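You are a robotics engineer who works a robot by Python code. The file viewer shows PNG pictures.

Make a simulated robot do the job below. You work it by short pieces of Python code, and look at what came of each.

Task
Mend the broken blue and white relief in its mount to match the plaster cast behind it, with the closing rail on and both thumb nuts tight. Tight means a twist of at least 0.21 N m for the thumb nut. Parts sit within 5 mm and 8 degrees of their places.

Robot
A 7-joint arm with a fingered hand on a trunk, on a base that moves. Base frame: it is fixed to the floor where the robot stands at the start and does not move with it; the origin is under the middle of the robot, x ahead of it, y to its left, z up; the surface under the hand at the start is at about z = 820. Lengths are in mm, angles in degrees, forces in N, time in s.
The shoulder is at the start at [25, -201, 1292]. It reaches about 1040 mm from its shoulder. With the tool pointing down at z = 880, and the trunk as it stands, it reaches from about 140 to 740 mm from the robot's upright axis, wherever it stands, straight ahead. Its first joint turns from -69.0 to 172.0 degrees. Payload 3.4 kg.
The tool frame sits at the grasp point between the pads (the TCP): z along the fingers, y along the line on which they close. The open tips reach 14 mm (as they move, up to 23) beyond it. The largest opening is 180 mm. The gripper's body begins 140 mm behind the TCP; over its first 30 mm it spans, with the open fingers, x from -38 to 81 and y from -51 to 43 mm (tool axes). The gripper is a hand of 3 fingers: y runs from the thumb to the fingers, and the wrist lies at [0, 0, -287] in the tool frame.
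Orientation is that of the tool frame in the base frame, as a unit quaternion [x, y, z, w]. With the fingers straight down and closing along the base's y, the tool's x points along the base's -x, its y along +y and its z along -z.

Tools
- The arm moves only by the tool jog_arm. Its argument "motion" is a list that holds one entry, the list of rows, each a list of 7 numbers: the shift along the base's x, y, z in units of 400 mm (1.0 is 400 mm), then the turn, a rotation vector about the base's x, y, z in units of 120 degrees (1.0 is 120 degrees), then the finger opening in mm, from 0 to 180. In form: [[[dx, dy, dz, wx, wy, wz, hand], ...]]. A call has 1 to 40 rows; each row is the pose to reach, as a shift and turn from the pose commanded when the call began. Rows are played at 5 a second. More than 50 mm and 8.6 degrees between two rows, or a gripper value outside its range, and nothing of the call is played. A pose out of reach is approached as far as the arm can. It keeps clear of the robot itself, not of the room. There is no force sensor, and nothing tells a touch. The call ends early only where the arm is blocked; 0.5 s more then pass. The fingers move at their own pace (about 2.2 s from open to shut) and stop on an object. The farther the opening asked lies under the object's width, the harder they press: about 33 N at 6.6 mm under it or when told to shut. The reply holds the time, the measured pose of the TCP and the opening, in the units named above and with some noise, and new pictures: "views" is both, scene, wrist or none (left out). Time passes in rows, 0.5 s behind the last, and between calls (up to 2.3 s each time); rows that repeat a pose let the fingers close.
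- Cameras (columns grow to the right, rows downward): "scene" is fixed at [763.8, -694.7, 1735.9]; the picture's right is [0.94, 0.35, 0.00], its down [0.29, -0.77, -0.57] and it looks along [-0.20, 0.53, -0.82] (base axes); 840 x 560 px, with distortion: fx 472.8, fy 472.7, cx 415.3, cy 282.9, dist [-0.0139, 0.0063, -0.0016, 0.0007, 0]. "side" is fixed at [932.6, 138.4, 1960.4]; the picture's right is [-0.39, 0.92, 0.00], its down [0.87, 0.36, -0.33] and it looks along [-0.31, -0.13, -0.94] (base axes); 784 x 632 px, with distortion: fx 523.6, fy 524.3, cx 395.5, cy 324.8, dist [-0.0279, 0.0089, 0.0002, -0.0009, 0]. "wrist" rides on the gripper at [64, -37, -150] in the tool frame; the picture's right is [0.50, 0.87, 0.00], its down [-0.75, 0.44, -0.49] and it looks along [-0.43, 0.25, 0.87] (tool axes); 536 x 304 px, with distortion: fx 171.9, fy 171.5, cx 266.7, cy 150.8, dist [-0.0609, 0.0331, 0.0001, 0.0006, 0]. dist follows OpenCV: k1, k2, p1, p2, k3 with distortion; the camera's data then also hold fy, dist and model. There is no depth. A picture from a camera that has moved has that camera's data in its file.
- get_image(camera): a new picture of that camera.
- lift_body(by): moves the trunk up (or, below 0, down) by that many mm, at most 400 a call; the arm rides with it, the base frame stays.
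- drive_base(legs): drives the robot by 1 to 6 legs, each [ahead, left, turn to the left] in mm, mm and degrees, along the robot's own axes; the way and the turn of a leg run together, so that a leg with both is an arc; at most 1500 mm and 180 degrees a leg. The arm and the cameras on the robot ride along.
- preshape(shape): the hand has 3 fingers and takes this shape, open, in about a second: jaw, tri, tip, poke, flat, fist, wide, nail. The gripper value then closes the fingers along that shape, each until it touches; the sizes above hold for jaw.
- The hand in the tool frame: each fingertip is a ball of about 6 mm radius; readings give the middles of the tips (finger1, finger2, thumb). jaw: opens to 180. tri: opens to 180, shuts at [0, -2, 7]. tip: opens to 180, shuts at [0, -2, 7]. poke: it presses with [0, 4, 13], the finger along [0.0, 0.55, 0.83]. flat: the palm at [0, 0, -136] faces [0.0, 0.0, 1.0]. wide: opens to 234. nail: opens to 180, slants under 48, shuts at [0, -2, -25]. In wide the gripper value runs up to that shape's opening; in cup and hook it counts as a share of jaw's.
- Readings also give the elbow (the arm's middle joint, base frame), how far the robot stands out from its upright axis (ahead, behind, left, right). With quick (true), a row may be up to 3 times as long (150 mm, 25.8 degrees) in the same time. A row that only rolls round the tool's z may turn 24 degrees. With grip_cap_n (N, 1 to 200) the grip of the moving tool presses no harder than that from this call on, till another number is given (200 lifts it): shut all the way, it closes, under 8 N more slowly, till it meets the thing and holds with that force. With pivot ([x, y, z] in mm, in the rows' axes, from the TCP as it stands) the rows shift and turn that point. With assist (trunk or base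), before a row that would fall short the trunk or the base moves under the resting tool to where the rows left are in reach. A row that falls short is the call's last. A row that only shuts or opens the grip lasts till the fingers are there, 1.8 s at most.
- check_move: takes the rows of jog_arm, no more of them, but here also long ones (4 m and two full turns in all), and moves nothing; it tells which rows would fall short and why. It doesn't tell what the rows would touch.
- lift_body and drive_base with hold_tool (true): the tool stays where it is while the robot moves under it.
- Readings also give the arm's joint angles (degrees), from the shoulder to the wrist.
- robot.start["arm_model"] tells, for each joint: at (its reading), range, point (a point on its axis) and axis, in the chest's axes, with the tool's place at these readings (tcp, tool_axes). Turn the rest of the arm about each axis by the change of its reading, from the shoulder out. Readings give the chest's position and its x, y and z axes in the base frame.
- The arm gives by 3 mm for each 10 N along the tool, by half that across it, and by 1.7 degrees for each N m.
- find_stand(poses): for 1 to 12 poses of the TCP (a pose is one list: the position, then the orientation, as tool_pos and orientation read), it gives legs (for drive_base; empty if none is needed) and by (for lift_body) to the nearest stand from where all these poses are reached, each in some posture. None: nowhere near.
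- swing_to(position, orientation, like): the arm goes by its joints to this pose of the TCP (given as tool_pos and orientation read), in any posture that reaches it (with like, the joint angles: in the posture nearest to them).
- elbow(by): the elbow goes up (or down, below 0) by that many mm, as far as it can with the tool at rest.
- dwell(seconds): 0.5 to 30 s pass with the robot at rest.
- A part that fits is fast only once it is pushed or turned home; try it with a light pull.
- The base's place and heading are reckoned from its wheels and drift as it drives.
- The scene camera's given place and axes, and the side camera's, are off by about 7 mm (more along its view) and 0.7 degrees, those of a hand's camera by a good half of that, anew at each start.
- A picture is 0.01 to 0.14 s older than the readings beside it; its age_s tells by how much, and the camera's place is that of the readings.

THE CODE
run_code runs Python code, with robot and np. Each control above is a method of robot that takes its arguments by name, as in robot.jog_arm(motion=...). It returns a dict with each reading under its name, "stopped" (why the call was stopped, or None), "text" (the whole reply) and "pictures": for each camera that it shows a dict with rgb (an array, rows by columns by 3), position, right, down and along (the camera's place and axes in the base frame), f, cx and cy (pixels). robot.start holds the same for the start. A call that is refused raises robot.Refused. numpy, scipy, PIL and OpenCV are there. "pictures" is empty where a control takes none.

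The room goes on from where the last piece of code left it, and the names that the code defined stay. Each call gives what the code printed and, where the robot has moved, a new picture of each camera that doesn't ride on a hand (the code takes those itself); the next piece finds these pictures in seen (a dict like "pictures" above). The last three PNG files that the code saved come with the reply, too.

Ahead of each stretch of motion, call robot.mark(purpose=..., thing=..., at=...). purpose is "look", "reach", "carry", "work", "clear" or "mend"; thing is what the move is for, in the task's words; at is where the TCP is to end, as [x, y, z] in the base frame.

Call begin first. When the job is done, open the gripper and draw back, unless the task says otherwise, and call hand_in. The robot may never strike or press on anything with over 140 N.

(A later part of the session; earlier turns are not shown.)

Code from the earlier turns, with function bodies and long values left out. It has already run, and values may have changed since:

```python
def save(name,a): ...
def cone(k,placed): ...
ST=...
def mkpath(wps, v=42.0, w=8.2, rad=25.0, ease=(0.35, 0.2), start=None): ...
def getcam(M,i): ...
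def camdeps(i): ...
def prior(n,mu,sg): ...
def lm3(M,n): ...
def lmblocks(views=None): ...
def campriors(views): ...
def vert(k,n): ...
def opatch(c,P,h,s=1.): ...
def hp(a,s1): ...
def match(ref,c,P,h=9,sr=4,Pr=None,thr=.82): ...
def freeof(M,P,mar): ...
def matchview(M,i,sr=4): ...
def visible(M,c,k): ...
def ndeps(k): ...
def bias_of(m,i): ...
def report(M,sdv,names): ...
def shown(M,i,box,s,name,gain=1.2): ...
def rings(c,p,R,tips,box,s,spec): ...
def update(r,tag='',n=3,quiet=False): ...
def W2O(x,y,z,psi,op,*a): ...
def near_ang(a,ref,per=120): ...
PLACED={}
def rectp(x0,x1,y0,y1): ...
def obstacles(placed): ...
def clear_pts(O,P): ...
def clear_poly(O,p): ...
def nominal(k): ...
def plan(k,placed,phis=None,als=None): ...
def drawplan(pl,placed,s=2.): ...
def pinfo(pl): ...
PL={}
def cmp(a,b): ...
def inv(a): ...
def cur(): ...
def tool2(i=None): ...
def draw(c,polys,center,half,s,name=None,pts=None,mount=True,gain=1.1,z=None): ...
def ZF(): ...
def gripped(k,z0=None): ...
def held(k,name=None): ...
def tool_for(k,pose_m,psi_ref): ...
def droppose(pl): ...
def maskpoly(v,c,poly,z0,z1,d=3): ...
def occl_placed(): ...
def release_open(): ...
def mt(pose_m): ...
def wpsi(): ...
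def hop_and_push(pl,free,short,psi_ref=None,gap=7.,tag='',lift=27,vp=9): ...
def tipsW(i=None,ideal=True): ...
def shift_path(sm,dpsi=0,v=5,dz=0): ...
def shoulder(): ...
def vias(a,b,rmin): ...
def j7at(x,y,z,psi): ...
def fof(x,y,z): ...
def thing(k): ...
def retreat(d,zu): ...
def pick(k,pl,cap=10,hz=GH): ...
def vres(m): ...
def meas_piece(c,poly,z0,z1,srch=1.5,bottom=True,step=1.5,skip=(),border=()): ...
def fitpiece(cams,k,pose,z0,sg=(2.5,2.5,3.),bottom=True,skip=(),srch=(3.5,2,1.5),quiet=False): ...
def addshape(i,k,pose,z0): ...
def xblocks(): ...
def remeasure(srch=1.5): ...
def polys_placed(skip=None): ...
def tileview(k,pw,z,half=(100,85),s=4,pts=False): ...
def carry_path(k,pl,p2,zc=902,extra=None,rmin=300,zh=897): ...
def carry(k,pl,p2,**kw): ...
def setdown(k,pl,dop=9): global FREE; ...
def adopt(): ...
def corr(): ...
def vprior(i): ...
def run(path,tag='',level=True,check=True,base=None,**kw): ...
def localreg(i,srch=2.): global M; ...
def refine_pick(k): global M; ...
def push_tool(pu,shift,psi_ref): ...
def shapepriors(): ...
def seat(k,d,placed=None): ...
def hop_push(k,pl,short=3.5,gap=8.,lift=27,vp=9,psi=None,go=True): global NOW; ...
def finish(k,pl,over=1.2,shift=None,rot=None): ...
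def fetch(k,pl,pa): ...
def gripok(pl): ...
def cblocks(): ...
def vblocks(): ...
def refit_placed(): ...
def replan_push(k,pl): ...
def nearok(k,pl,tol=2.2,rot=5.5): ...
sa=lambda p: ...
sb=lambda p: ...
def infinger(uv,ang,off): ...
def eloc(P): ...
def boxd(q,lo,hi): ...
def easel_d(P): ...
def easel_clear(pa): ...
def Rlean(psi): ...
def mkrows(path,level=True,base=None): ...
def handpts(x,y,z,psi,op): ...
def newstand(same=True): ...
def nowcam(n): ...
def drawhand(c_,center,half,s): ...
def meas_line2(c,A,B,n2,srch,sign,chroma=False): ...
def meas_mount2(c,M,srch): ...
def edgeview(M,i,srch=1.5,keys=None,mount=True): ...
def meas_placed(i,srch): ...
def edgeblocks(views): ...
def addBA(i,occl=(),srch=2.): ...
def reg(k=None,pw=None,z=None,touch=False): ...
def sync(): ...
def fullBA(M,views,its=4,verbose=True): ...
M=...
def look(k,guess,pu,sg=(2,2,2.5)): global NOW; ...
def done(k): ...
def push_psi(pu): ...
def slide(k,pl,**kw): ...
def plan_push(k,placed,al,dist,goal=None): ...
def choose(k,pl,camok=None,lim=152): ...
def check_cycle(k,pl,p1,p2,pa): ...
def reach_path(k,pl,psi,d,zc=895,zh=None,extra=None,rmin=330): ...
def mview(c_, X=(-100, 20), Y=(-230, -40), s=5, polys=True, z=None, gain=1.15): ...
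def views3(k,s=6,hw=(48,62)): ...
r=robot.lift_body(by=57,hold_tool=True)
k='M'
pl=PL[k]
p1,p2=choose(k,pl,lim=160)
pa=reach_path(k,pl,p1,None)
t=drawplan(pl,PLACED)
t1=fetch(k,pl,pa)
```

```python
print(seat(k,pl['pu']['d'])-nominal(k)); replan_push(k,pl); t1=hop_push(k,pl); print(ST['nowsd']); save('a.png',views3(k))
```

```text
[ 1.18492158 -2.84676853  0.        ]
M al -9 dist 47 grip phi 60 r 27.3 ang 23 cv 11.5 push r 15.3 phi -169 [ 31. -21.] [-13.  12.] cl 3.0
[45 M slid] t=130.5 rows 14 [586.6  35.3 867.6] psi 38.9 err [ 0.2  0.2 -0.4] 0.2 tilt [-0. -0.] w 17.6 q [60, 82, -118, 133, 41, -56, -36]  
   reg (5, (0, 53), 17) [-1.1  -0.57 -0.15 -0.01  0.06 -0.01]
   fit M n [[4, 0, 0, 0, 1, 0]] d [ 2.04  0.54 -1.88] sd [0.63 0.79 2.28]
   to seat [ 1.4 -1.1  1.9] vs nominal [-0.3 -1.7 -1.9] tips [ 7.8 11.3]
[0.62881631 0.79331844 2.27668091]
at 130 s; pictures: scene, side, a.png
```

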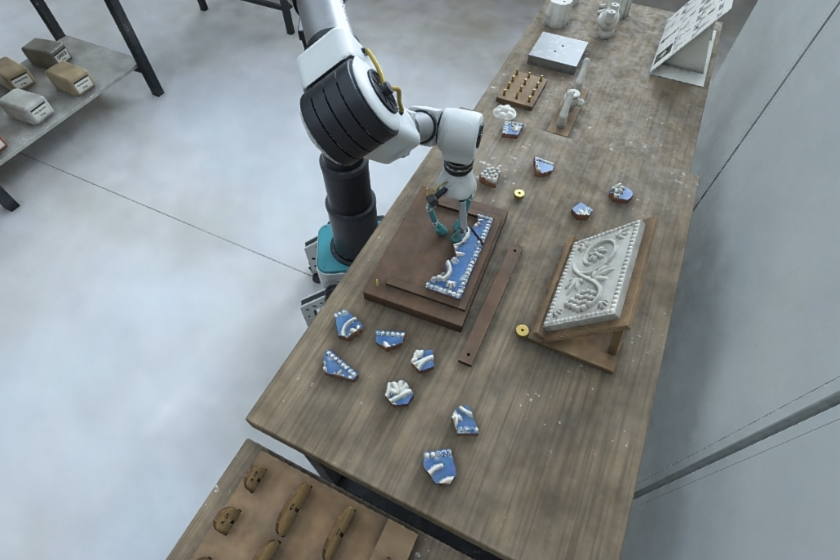

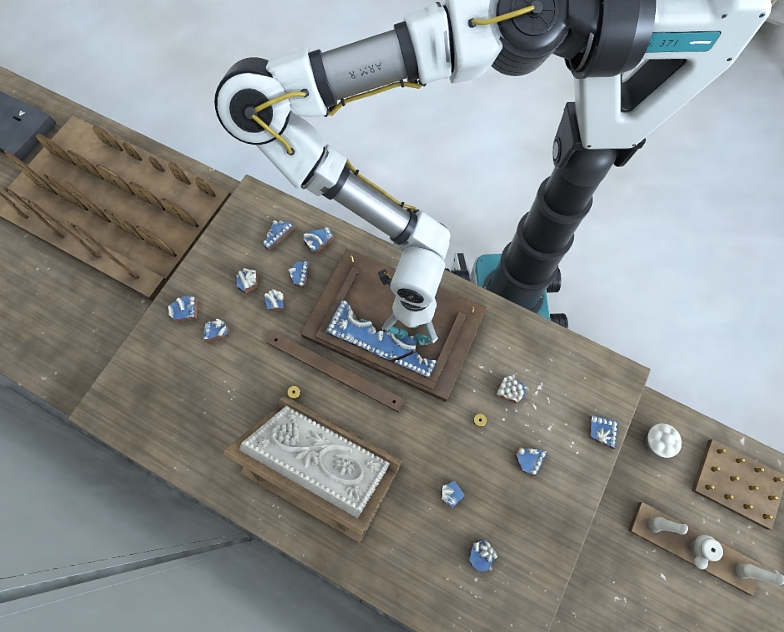

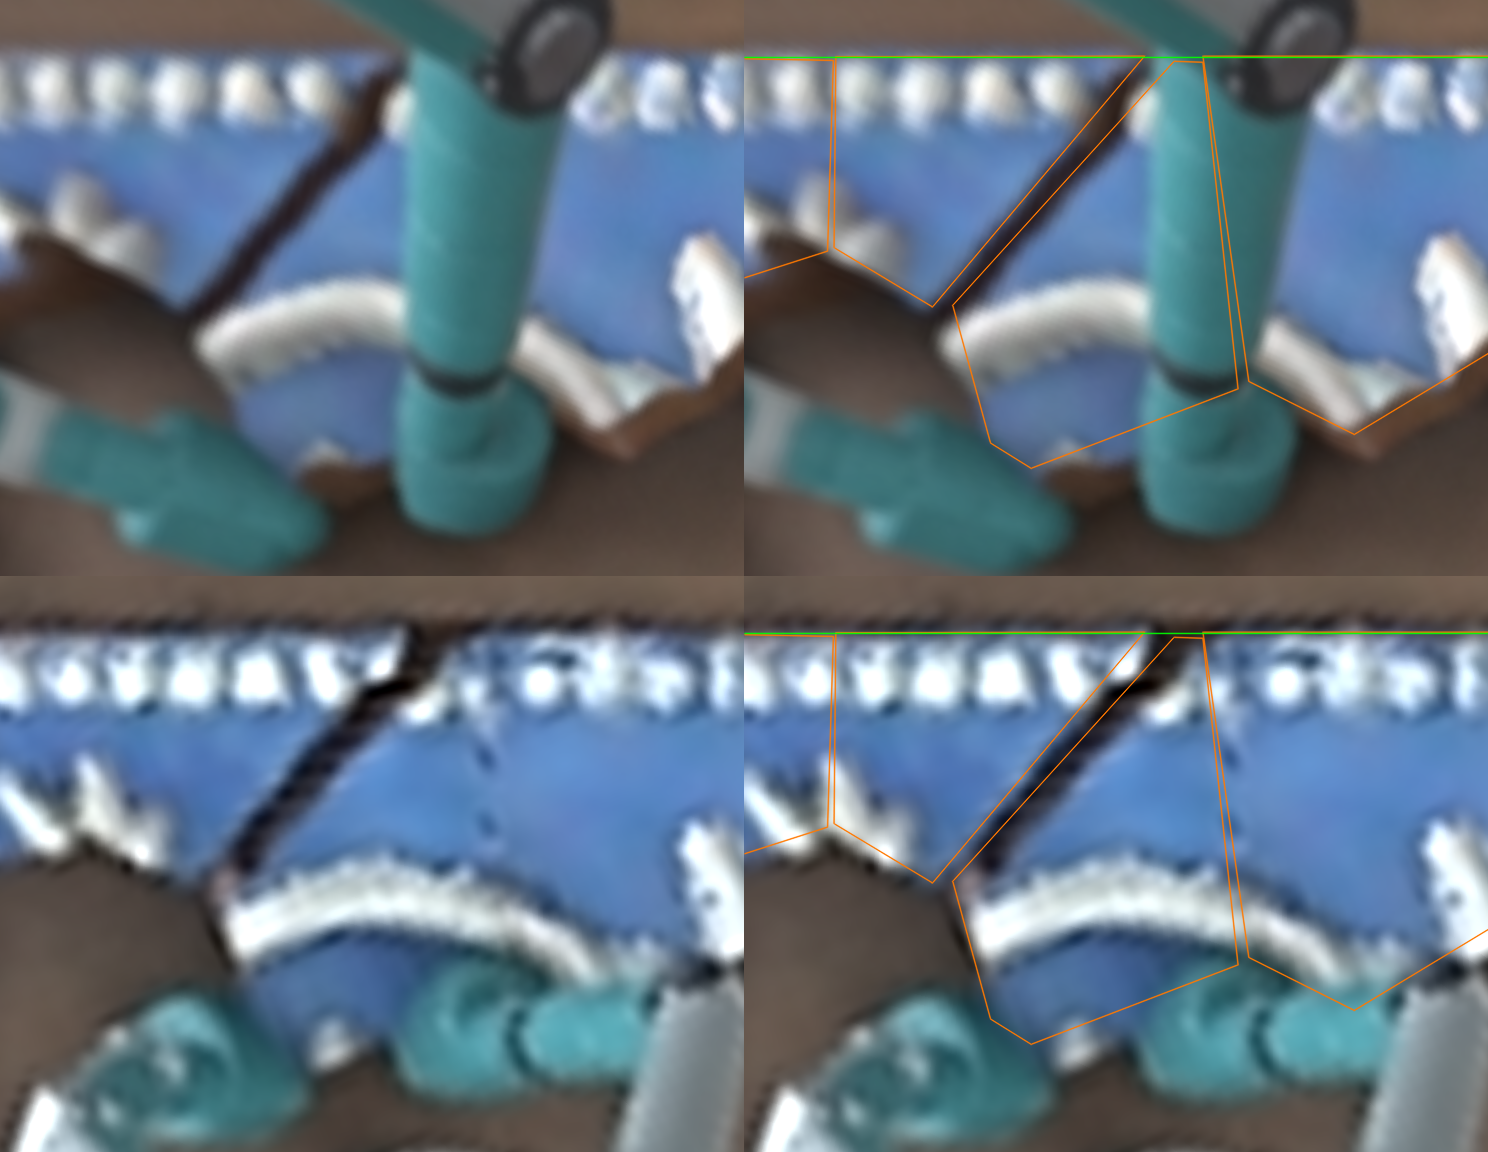

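```python
NOW=nominal(k)+np.array([-3,-2,0.]); im=finish(k,pl,shift=(4.4,-0.2),rot=0); print(ST['nowsd']); save('a.png',views3(k))
```

```text
[46 M home] t=131.6 rows 3 [588.9  34.2 867.7] psi 39.0 err [-1.  -0.2  0.3] 0.1 tilt [ 0.  -0.1] w 18.8 q [61, 82, -117, 133, 42, -56, -36]  
   reg (5, (0, 51), 18) [ 0.54  0.19  0.32  0.01  0.03 -0.1 ]
   fit M n [[1, 0, 0, 0, 1, 0]] d [-0.66  0.66 -0.09] sd [0.68 0.56 1.16]
   to seat [ 0.7 -0.6  0.1] vs nominal [ 0.5 -2.2 -0.1] tips [7.6 8.1]
[0.68030184 0.5601723  1.16368323]
at 132 s; pictures: scene, side, a.png
```

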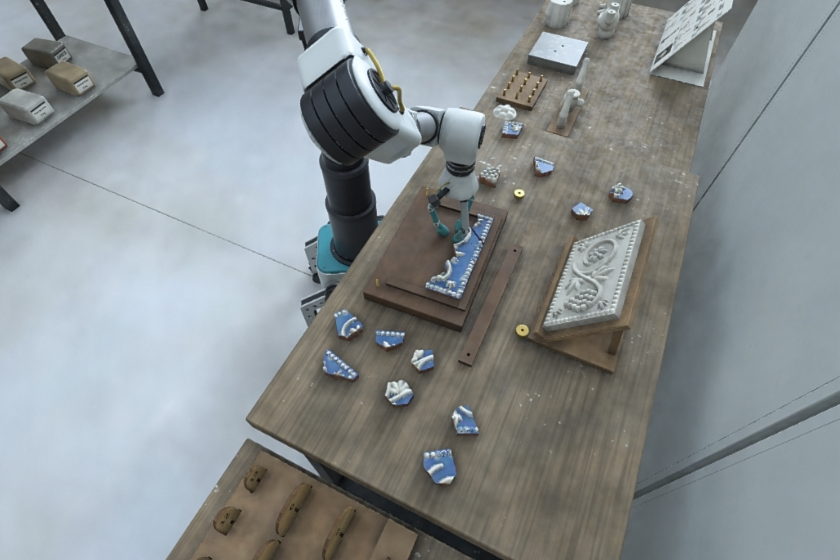

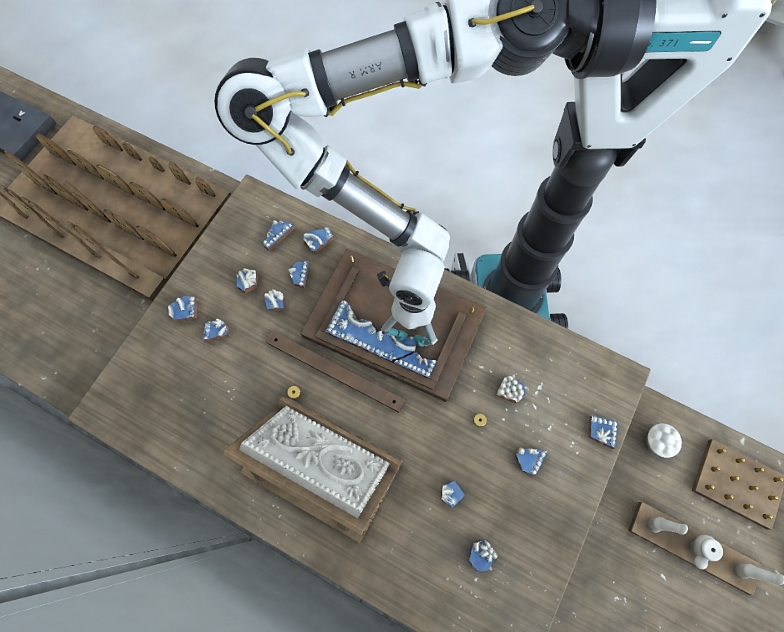

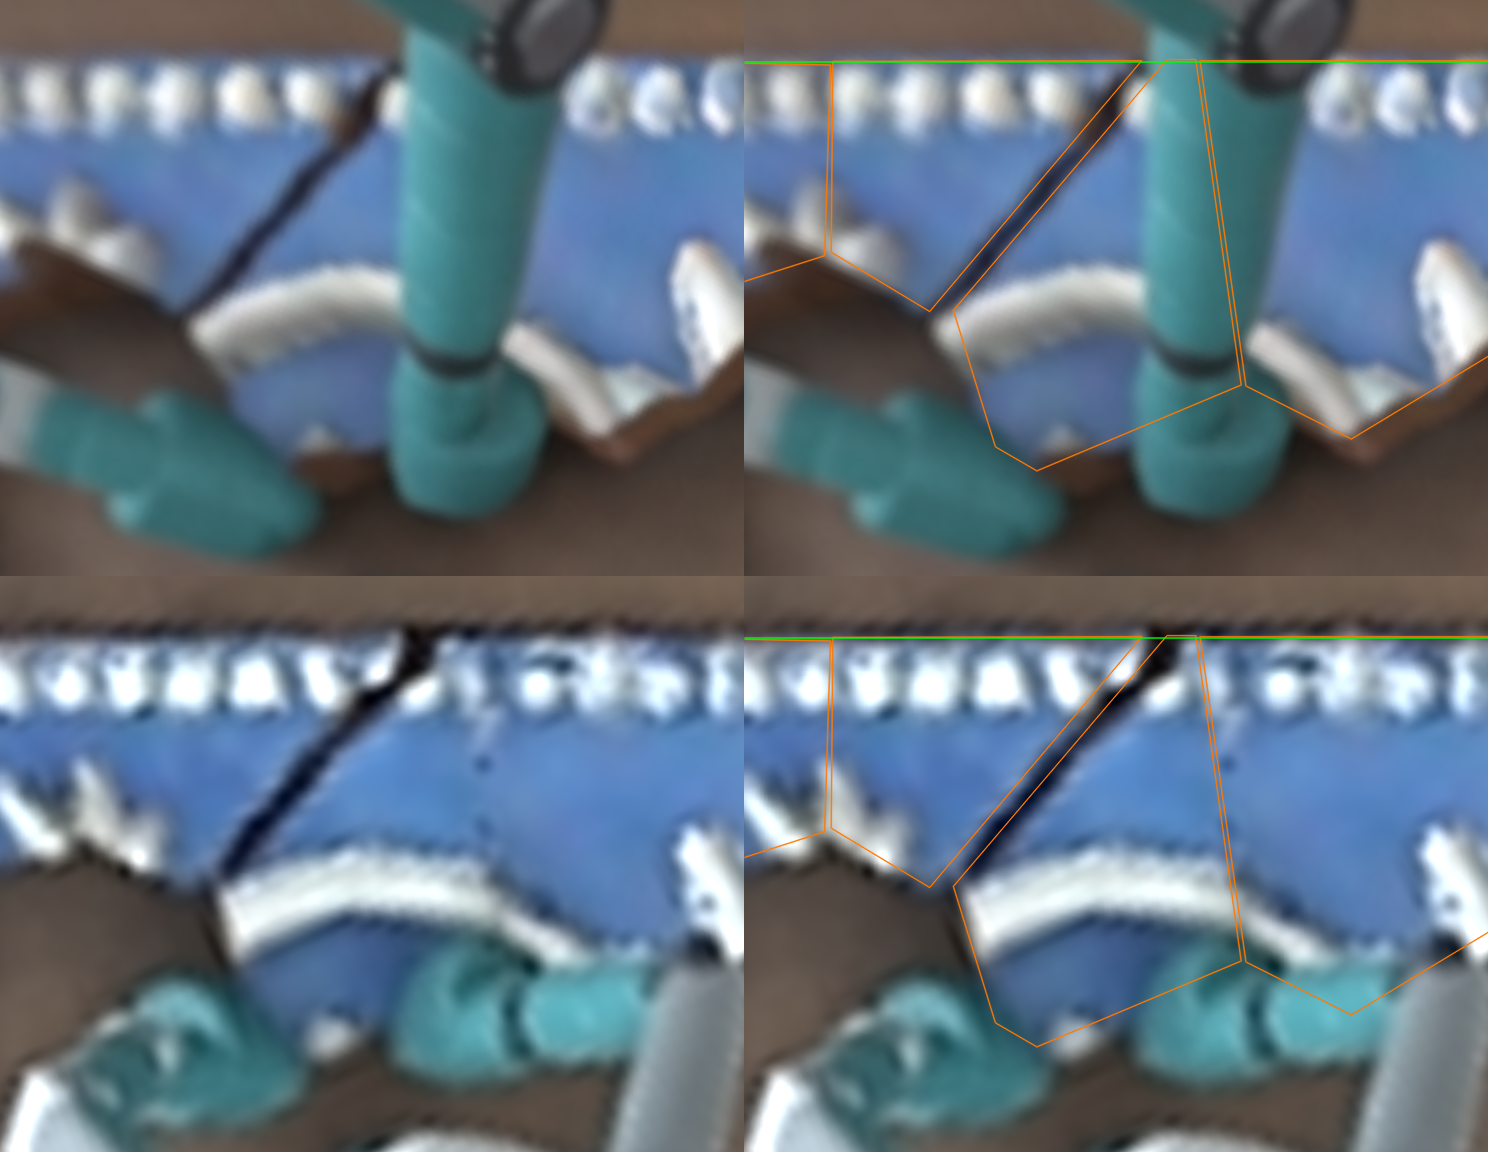

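```python
NOW=nominal(k)+np.array([0.3,-2.4,0.]); done(k)
prev=k; k='H'; pl=plan(k,PLACED); PL[k]=pl; pinfo(pl); save('b.png',drawplan(pl,PLACED))
p1,p2=choose(k,pl,lim=160); pa=reach_path(k,pl,p1,PL[prev]['pu']['d']); check_cycle(k,pl,p1,p2,pa); print(len(pa),easel_clear(pa).min())
print(cone(k,list(PLACED)))
```

```text
H al 10 dist 66 grip phi 46 r 29.2 ang 32 cv 6.2 push r 13.6 phi -161 [9. 9.] [-15.  15.] cl 3.6
   psi options [(32.6, -24.8, 134.7, -76, -124), (43.8, -144.8, 14.7, 44, -4)] ik 0.0 0.1
   cycle of 16 : every row is in reach
15 99
(np.float64(0.0), np.float64(17.22441239884867), ['I', 'Q', 'left', 'M'])
at 132 s; pictures: scene, side, b.png
```

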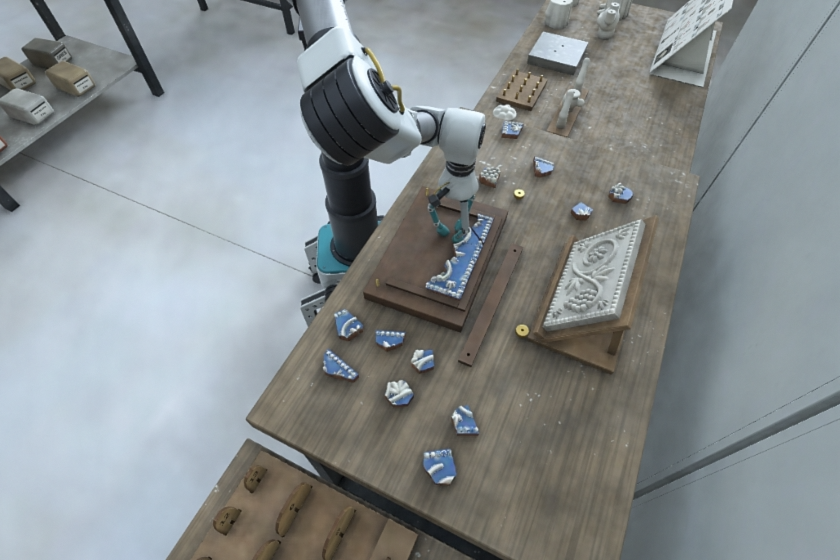

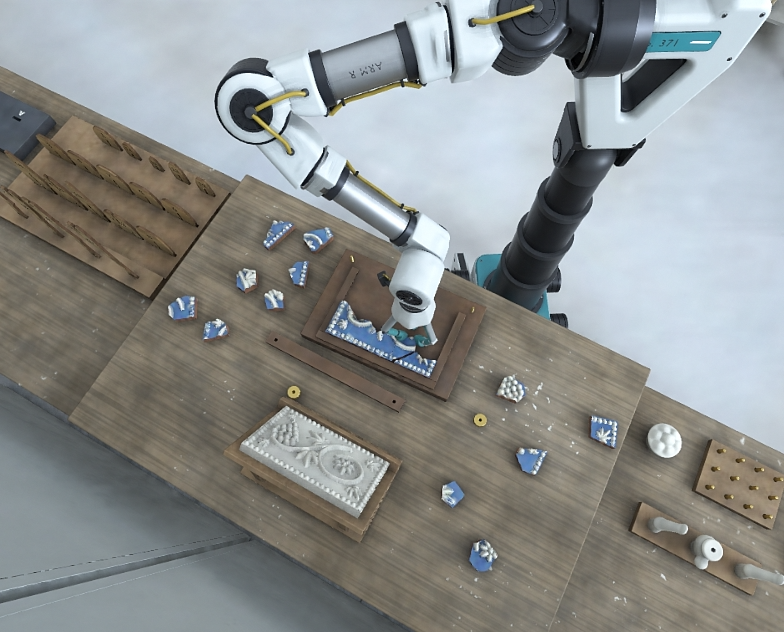

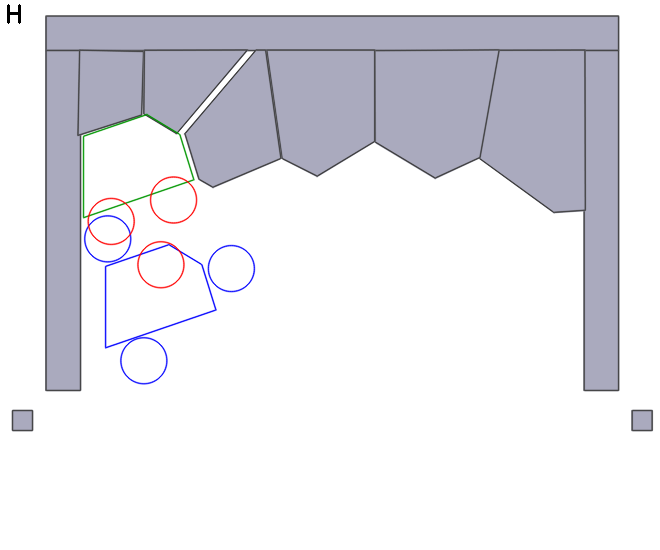

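```python
t1=fetch(k,pl,pa); print(gripok(pl)); save('a.png',t1)
```

```text
[47 over H] t=135.9 rows 15 [ 744.4 -384.5  878.5] psi -25.0 err [ 0.3 -0.8  0.1] 0.09 tilt [ 0.  -0.3] w 57.6 q [61, 90, -108, 70, 108, -47, -67]  
   pick view (11, (95, 20), 0) v [ 1.44 -0.95 -0.48  0.04 -0.1   0.05] shard moved [0.01 0.03 0.14] sd [0.16 0.19 0.5 ]
[48 H gripped] t=138.8 rows 8 [ 743.5 -383.   837.5] psi -24.9 err [-0.5  0.7  1. ] -0.04 tilt [-0.1  0.3] w 43.0 q [56, 84, -109, 63, 117, -43, -72]  
   fit H n [[11, 0, 23, 5, 4]] d [ 1.25 -0.43 -1.2 ] sd [0.31 0.17 0.8 ]
   r pred 29.2, tips [25.6 26.7 26.6] dz 16.9
True
at 139 s; pictures: scene, side, a.png
```

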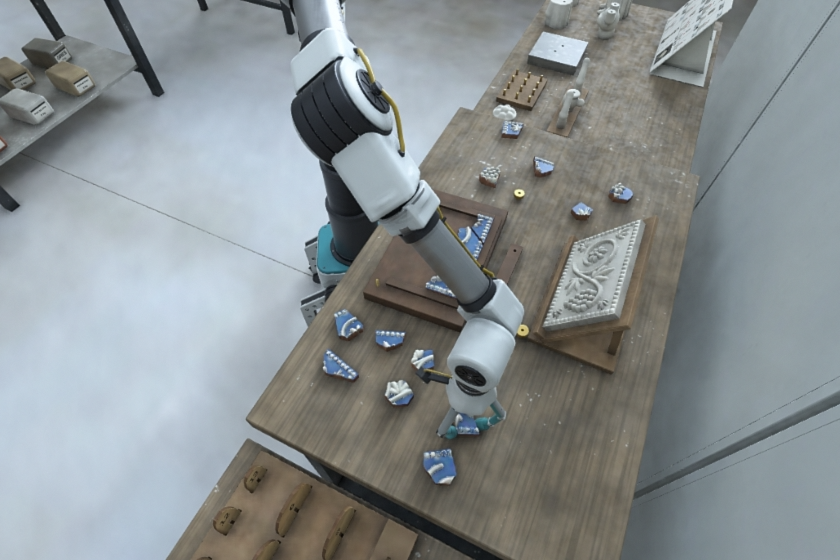

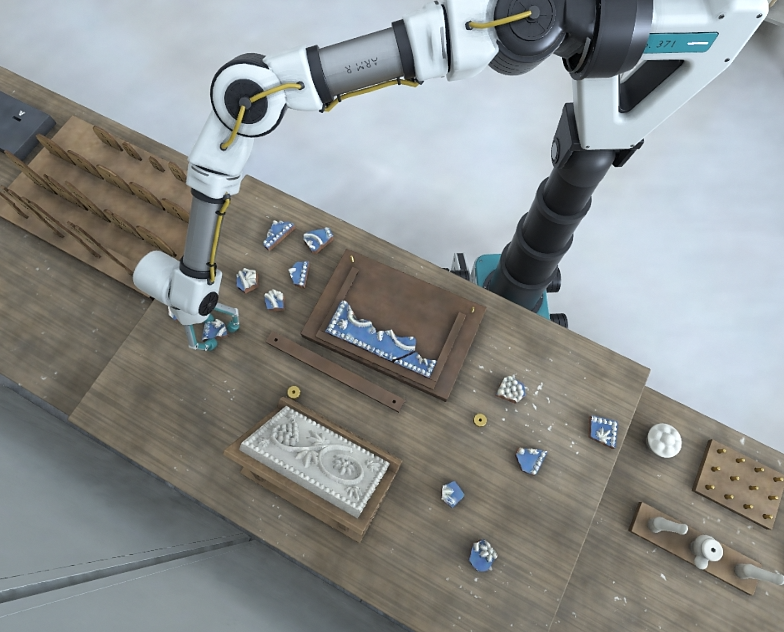

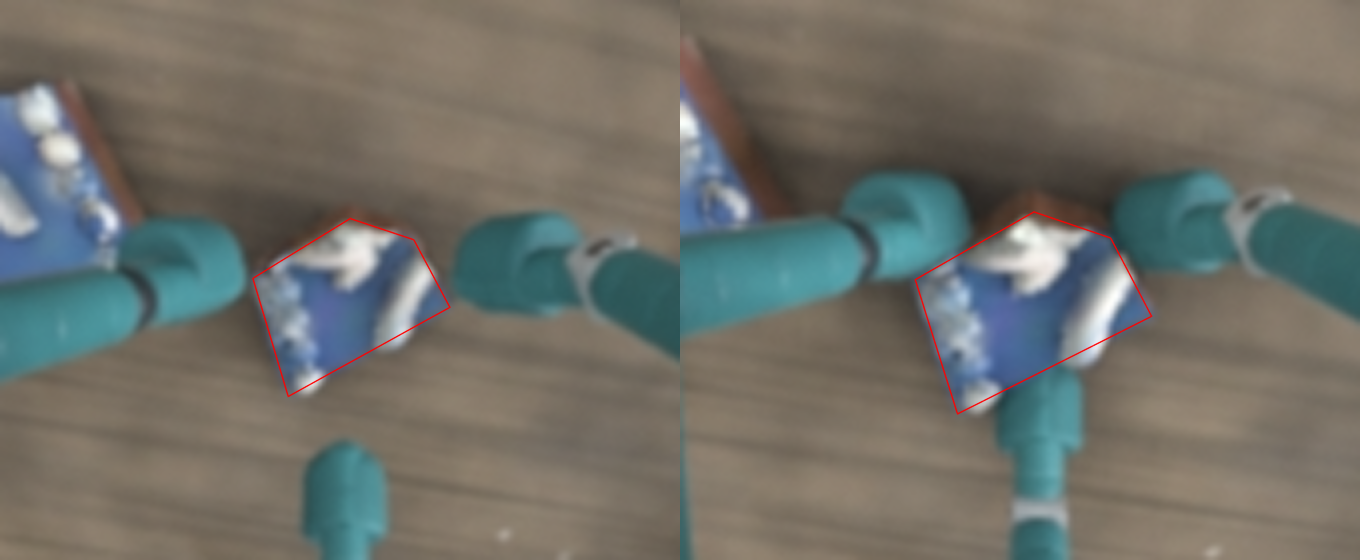

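```python
t2=carry(k,pl,p2); t3=setdown(k,pl,dop=7); save('b.png',np.hstack([t2,t3]))
```

```text
[49 H over mount] t=145.1 rows 25 [550.6  71.6 897.8] psi 135.4 err [0.5 0.4 0.8] -0.24 tilt [-0.3  0.2] w 42.2 q [53, 81, -109, 141, 39, -64, -126]  
   reg (12, (13, 134), 53) [ 0.04  0.47 -0.69  0.02  0.19  0.05]
   fit H n [[2, 0, 26, 4, 3]] d [-0.36  4.55 -0.35] sd [0.35 0.21 0.78]
[50 H set down] t=147.1 rows 7 [550.5  66.  865.3] psi 135.9 err [-0.  -0.7  0.3] -0.09 tilt [0.1 0.3] w 47.6 q [50, 79, -111, 137, 34, -60, -126]  
   reg (10, (17, 133), 56) [-0.23  0.71 -0.16  0.04  0.1   0.07]
   fit H n [[2, 0, 29, 4, 2]] d [ 0.22  0.9  -0.45] sd [0.34 0.21 0.7 ]
   free-drop [ 0.2  0.6 -0.5]
at 147 s; pictures: scene, side, b.png
```

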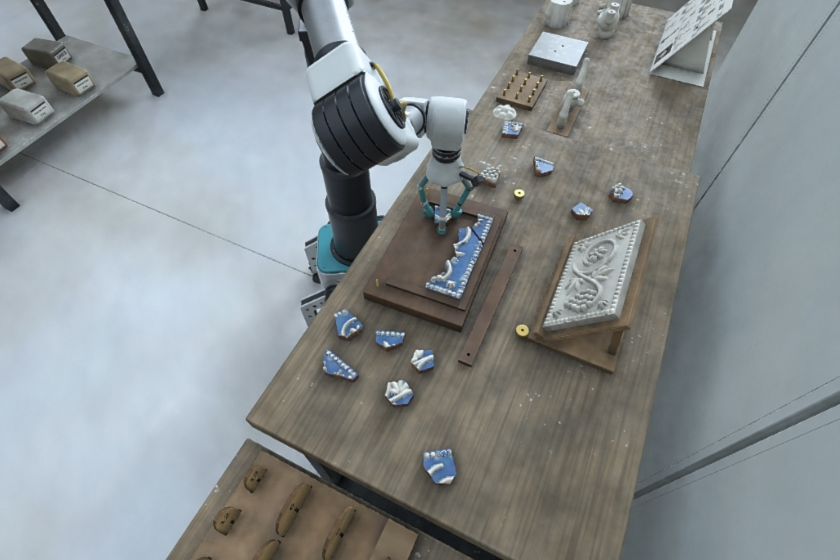

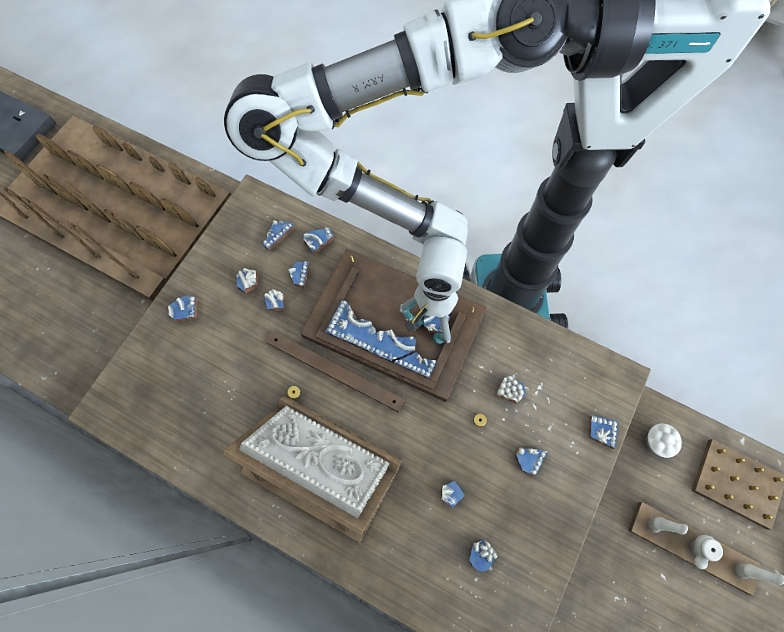

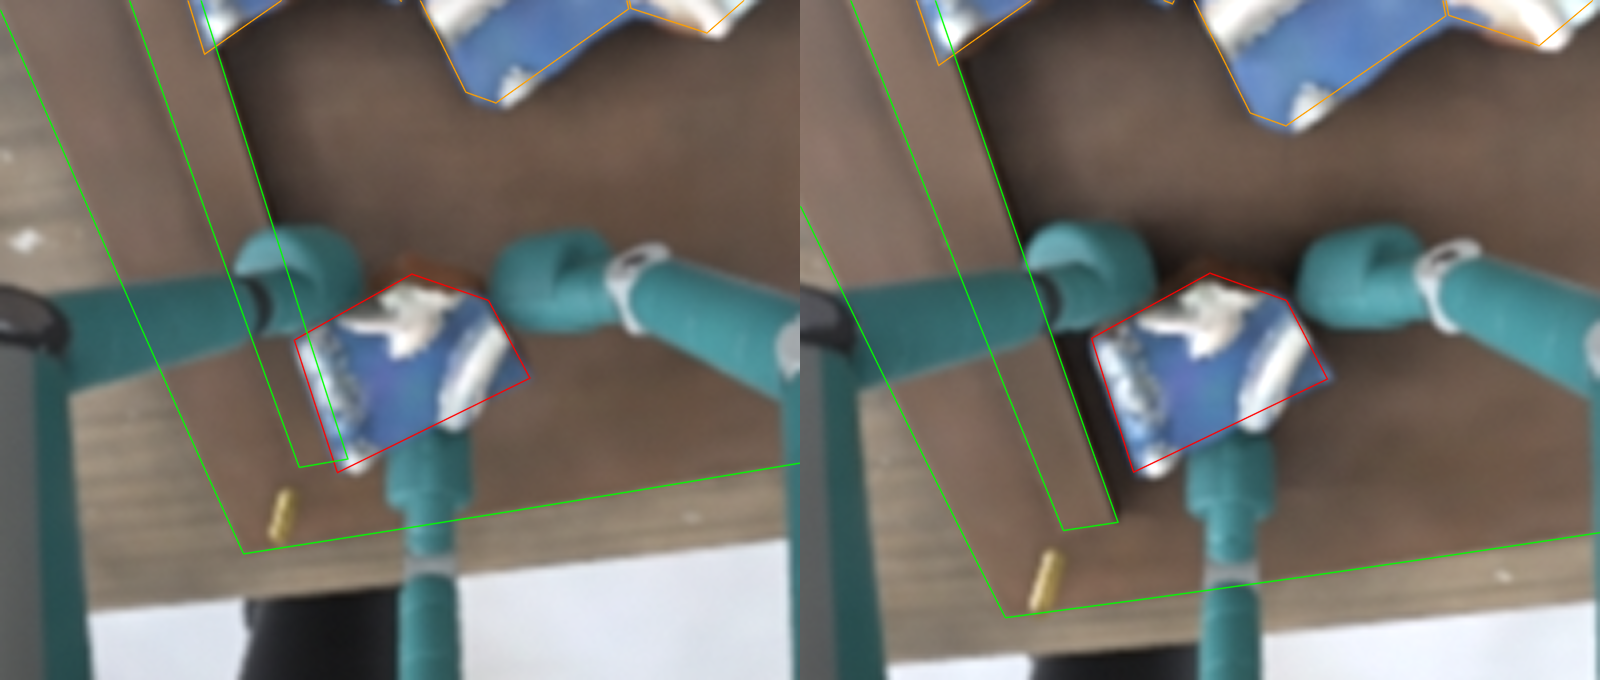

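```python
replan_push(k,pl); print(seat(k,pl['pu']['d'])-nominal(k), push_psi(pl['pu']))
pa=hop_push(k,pl,psi=169,go=False); print(len(pa),pa[-1]); print(robot.check_move(motion=[mkrows(pa)])['text'])
```

```text
H al 10 dist 66 grip phi 46 r 29.2 ang 32 cv 6.2 push r 12.6 phi -161 [9. 9.] [-14.  15.] cl 3.9
[0.40200896 1.61352647 0.        ] 47.179033307414784
18 [576.74753326  79.08768586 868.01223322 166.92878035  13.27527647]
every row is in reach
fingertips at the last pose, as now bent (base frame): [[595.0, 62.0, 862.0], [548.0, 69.0, 860.0], [583.0, 108.0, 860.0]]
at 147 s; pictures: scene, side
```

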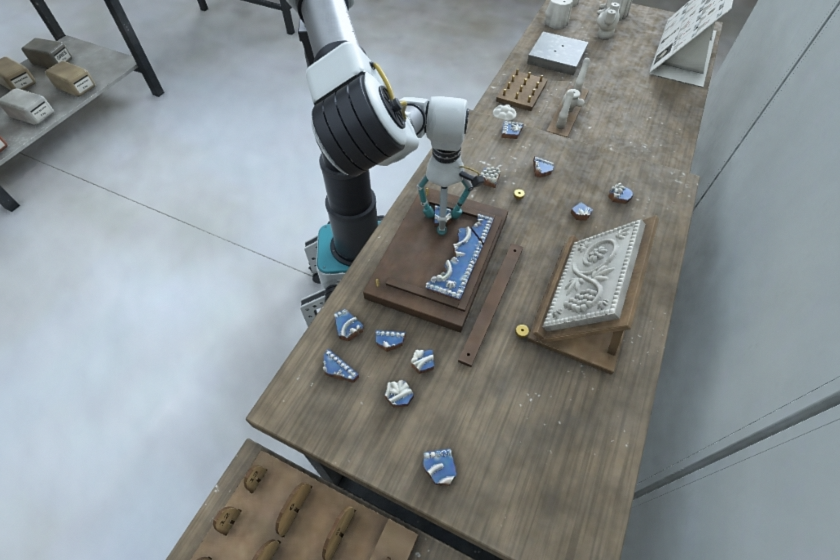

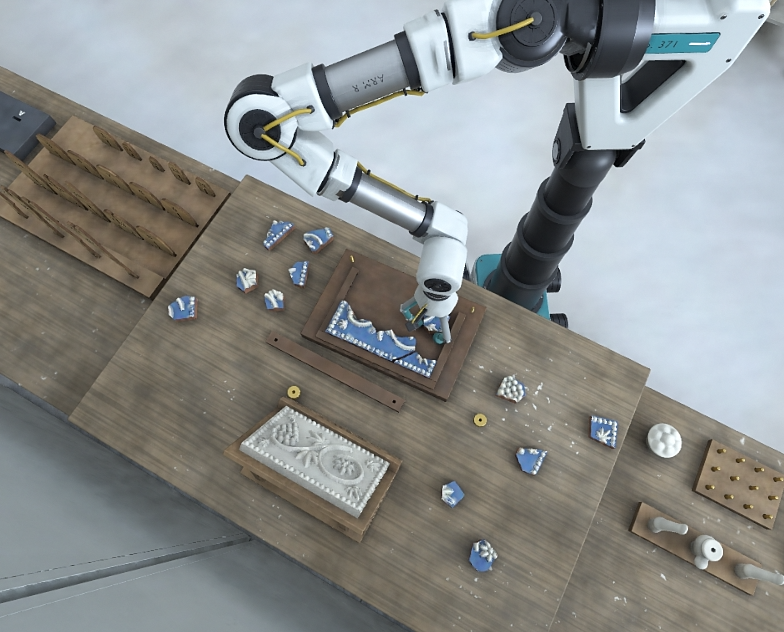

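```python
t1=hop_push(k,pl,psi=169,short=2.5); print(ST['nowsd']); save('a.png',views3(k))
```

```text
[51 H slid] t=151.0 rows 18 [577.1  79.3 868.4] psi 167.2 err [-0.6  0.   0.4] 0.23 tilt [0.1 0.1] w 11.5 q [56, 76, -112, 135, 40, -61, -158]  
   reg (9, (29, 166), 154) [-0.44 -0.25 -0.49 -0.01 -0.06 -0.06]
   fit H n [[0, 0, 27, 5, 0]] d [-2.05  0.35  1.06] sd [0.25 0.17 0.99]
   to seat [ 4.5  0.2 -1.1] vs nominal [-4.1  1.4  1.1] tips [8.3 8.4]
[0.24748311 0.17377636 0.98530049]
at 151 s; pictures: scene, side, a.png
```

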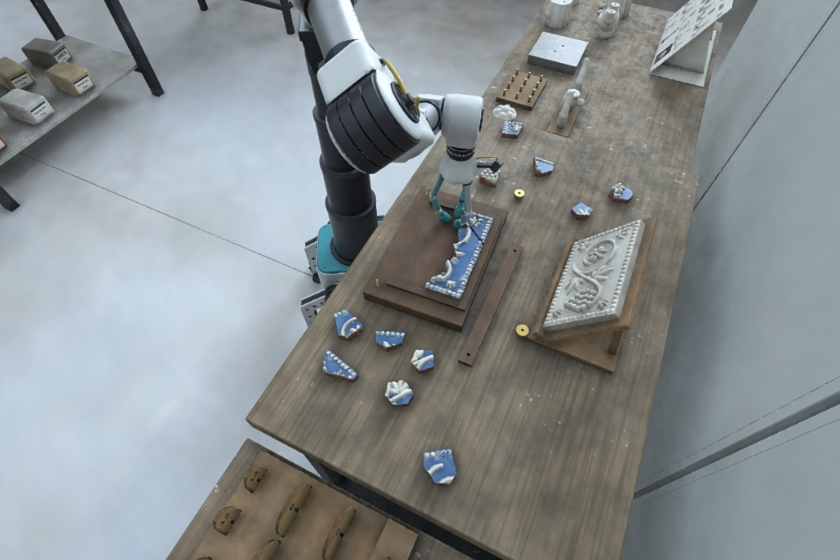

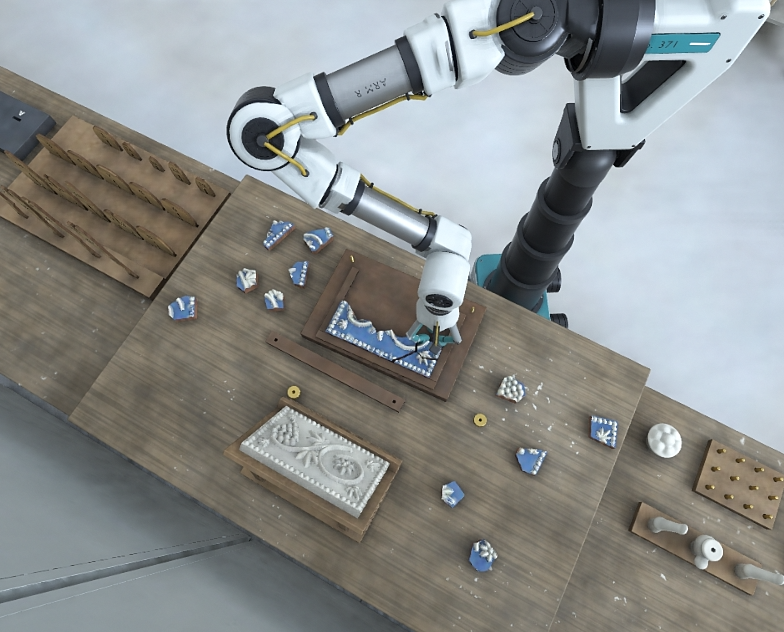

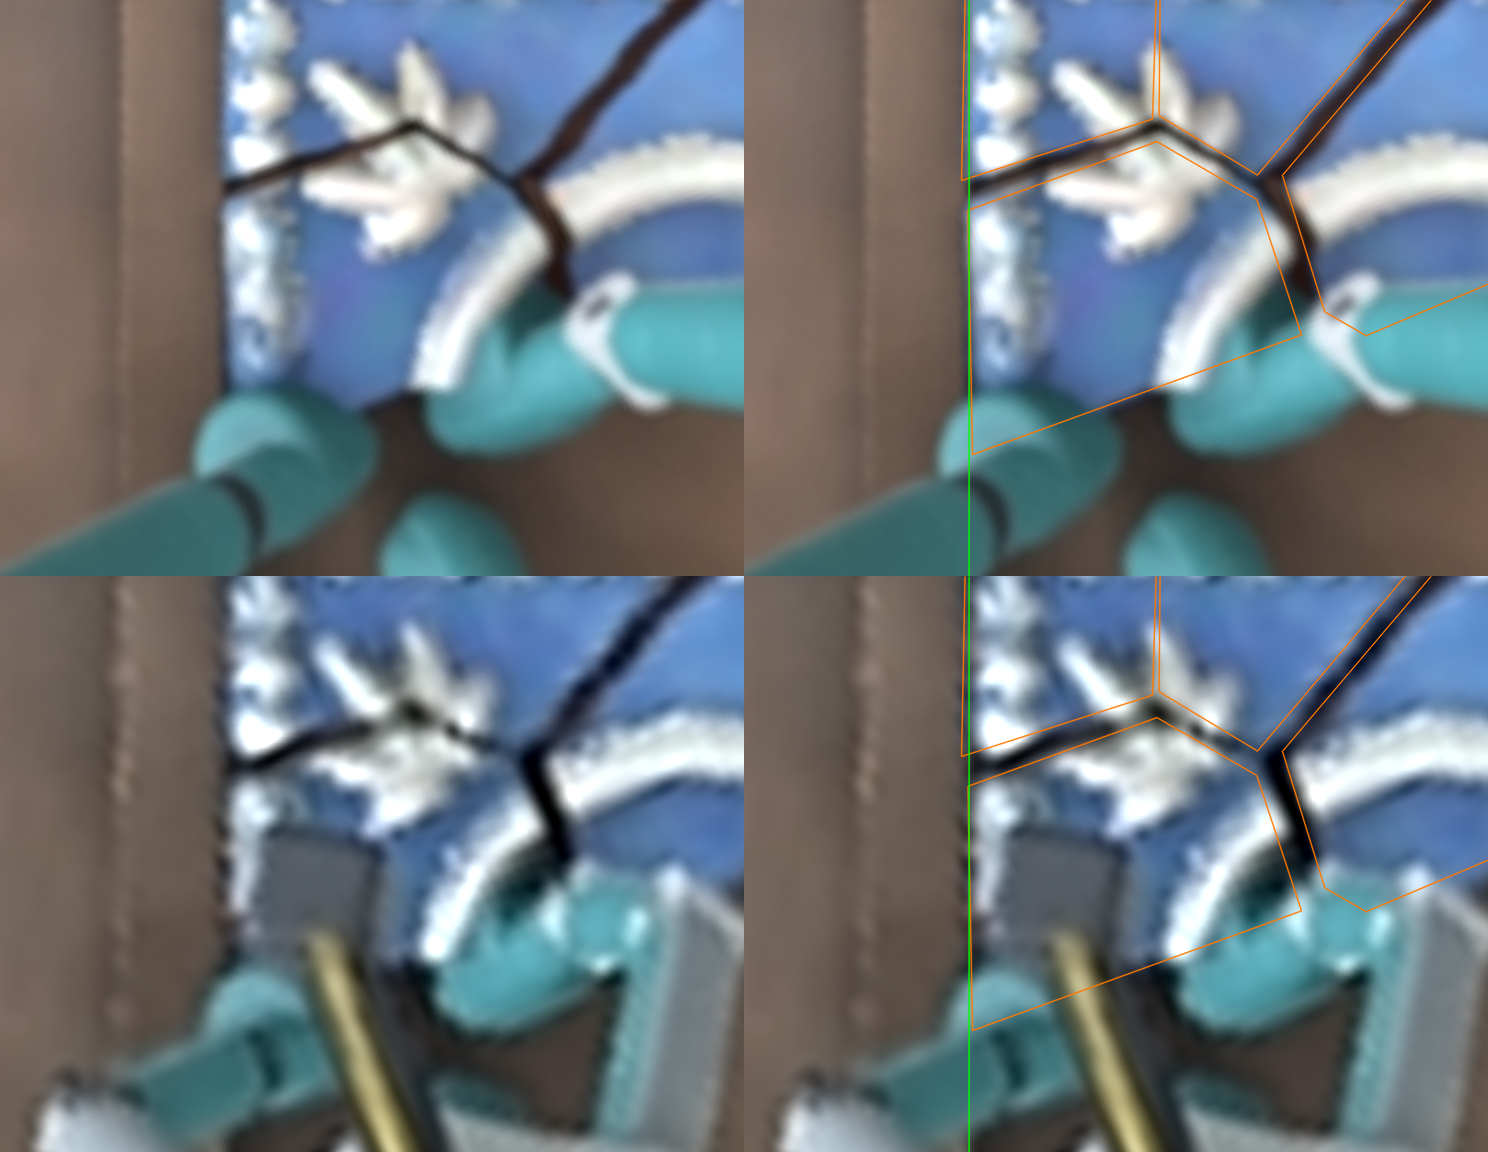

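```python
im=finish(k,pl,shift=(3.8,0.1),rot=0); print(ST['nowsd']); save('a.png',views3(k))
```

```text
[52 H home] t=152.0 rows 2 [580.6  77.9 869.2] psi 167.1 err [ 0.1 -1.1  1.3] 0.05 tilt [0.1 0.1] w 13.9 q [56, 76, -112, 134, 41, -61, -159]  
   reg (8, (30, 169), 148) [-0.03  0.79 -1.22  0.04 -0.   -0.06]
   fit H n [[0, 0, 25, 5, 0]] d [-1.26  0.36 -0.01] sd [0.25 0.19 0.89]
   to seat [ 1.3 -0.3  0. ] vs nominal [-0.9  1.9 -0. ] tips [7.9 9.9]
[0.24590639 0.18939615 0.88748646]
at 152 s; pictures: scene, side, a.png
```

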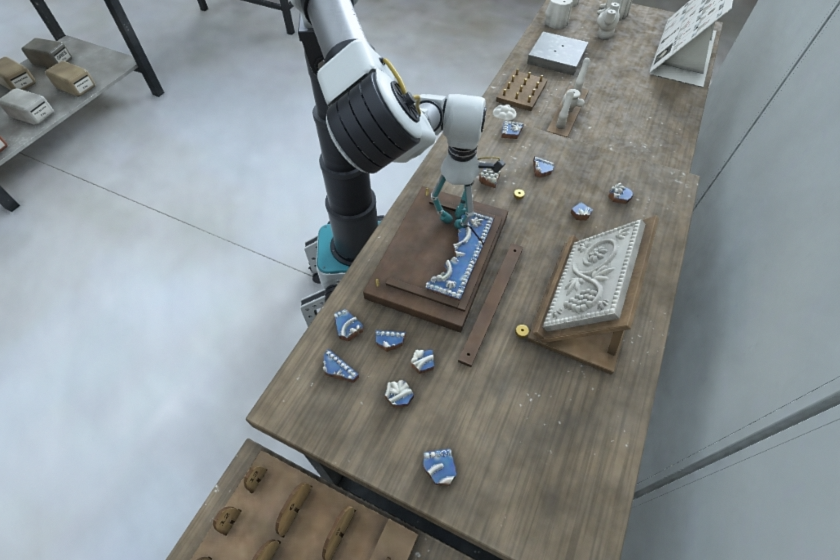

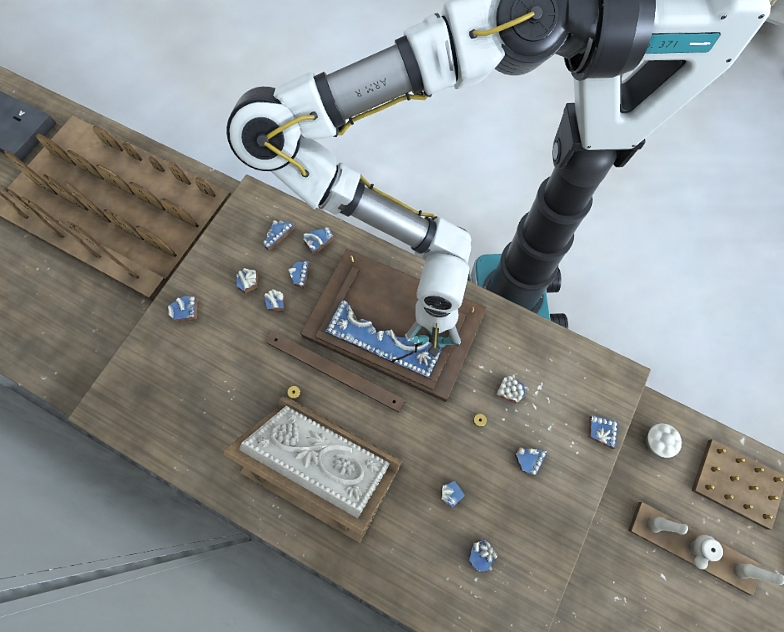

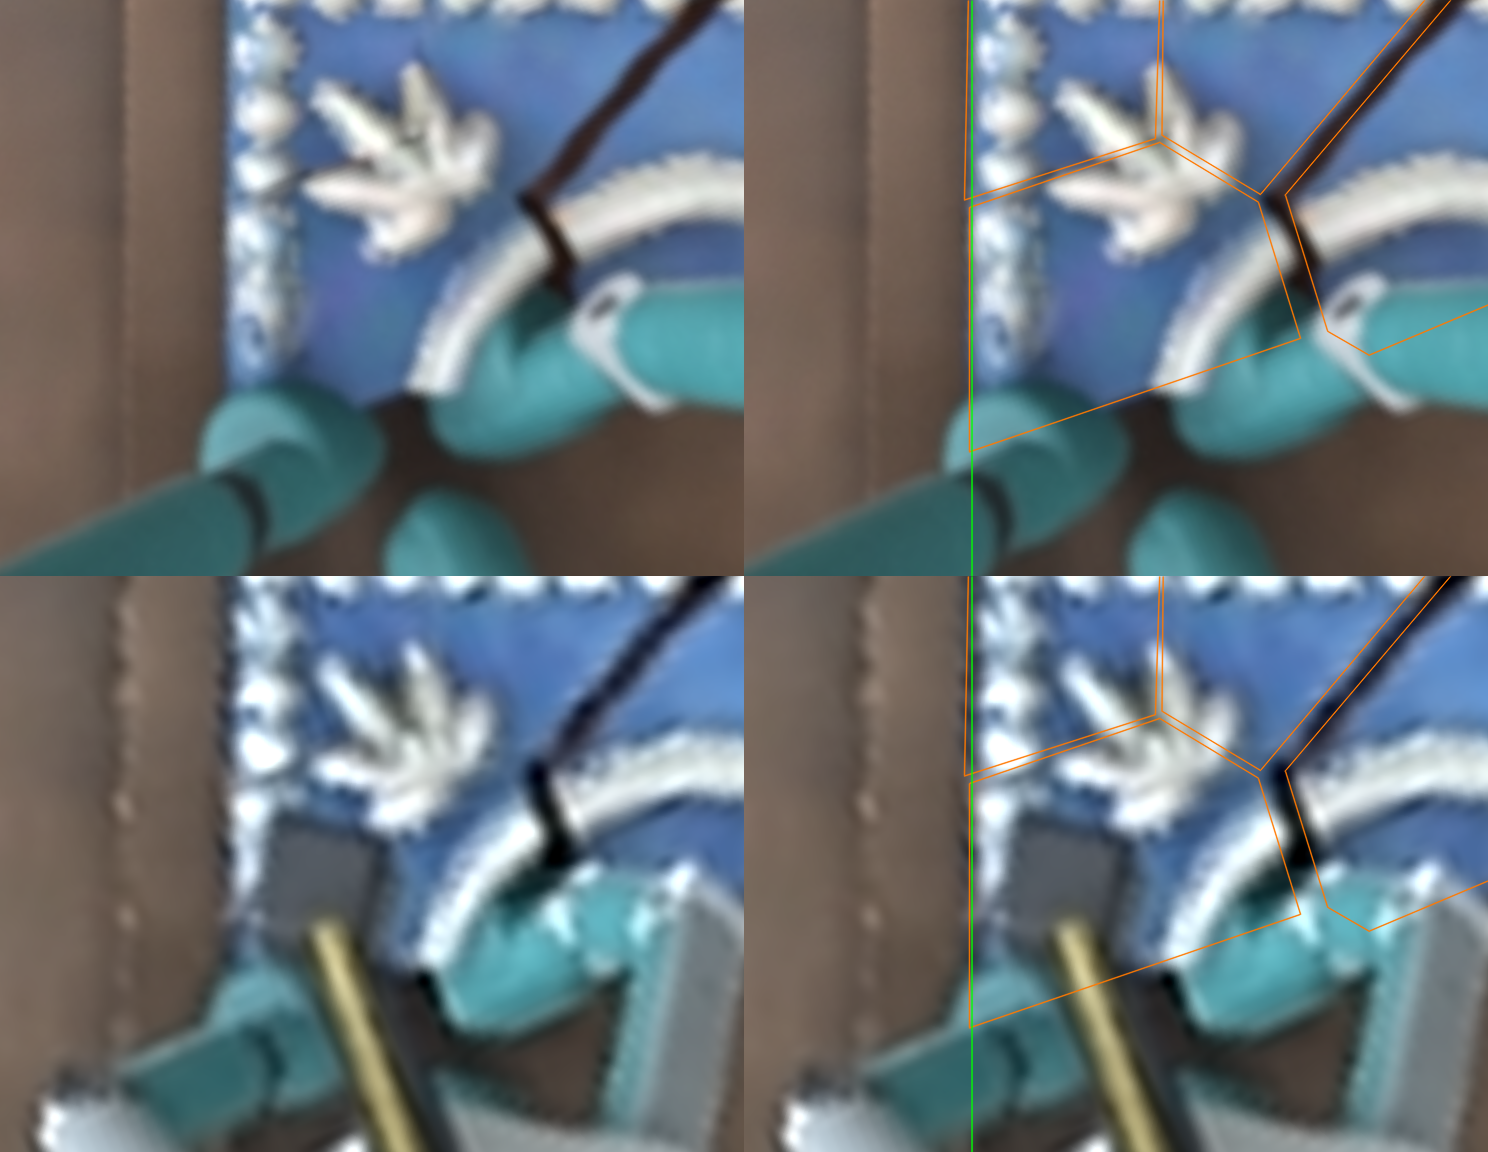

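```python
done(k)
def prep(kk,prev,**kw):
    global k,pl,p1,p2,pa
    k=kk; pl=plan(k,PLACED,**kw); PL[k]=pl; pinfo(pl); save('b.png',drawplan(pl,PLACED)); print('cone',cone(k,list(PLACED)))
    p1,p2=choose(k,pl,lim=160); pa=reach_path(k,pl,p1,PL[prev]['pu']['d'] if prev else None); ok=check_cycle(k,pl,p1,p2,pa); print(len(pa),'easel',easel_clear(pa).min(),'push psi',mt(np.r_[0,0,pl['pu']['phi']-30])[2],'angs',pl['g']['ang'].round()); return ok
prep('C','H')
```

```text
C al 14 dist 27 grip phi 33 r 30.7 ang 14 cv 14.6 push r 18.5 phi 178 [ 30. -28.] [-16.  15.] cl 13.5
cone (np.float64(0.0), np.float64(60.02529285713862), ['M', 'H', 'left'])
   psi options [(23.8, 51.1, 1.2, -65, 8), (41.4, -68.9, -118.8, 55, 128)] ik 0.0 0.1
   cycle of 15 : every row is in reach
19 easel 99 push psi 146.71753020437984 angs [ 14. -13.  -7.]
at 152 s; pictures: scene, side, b.png
```

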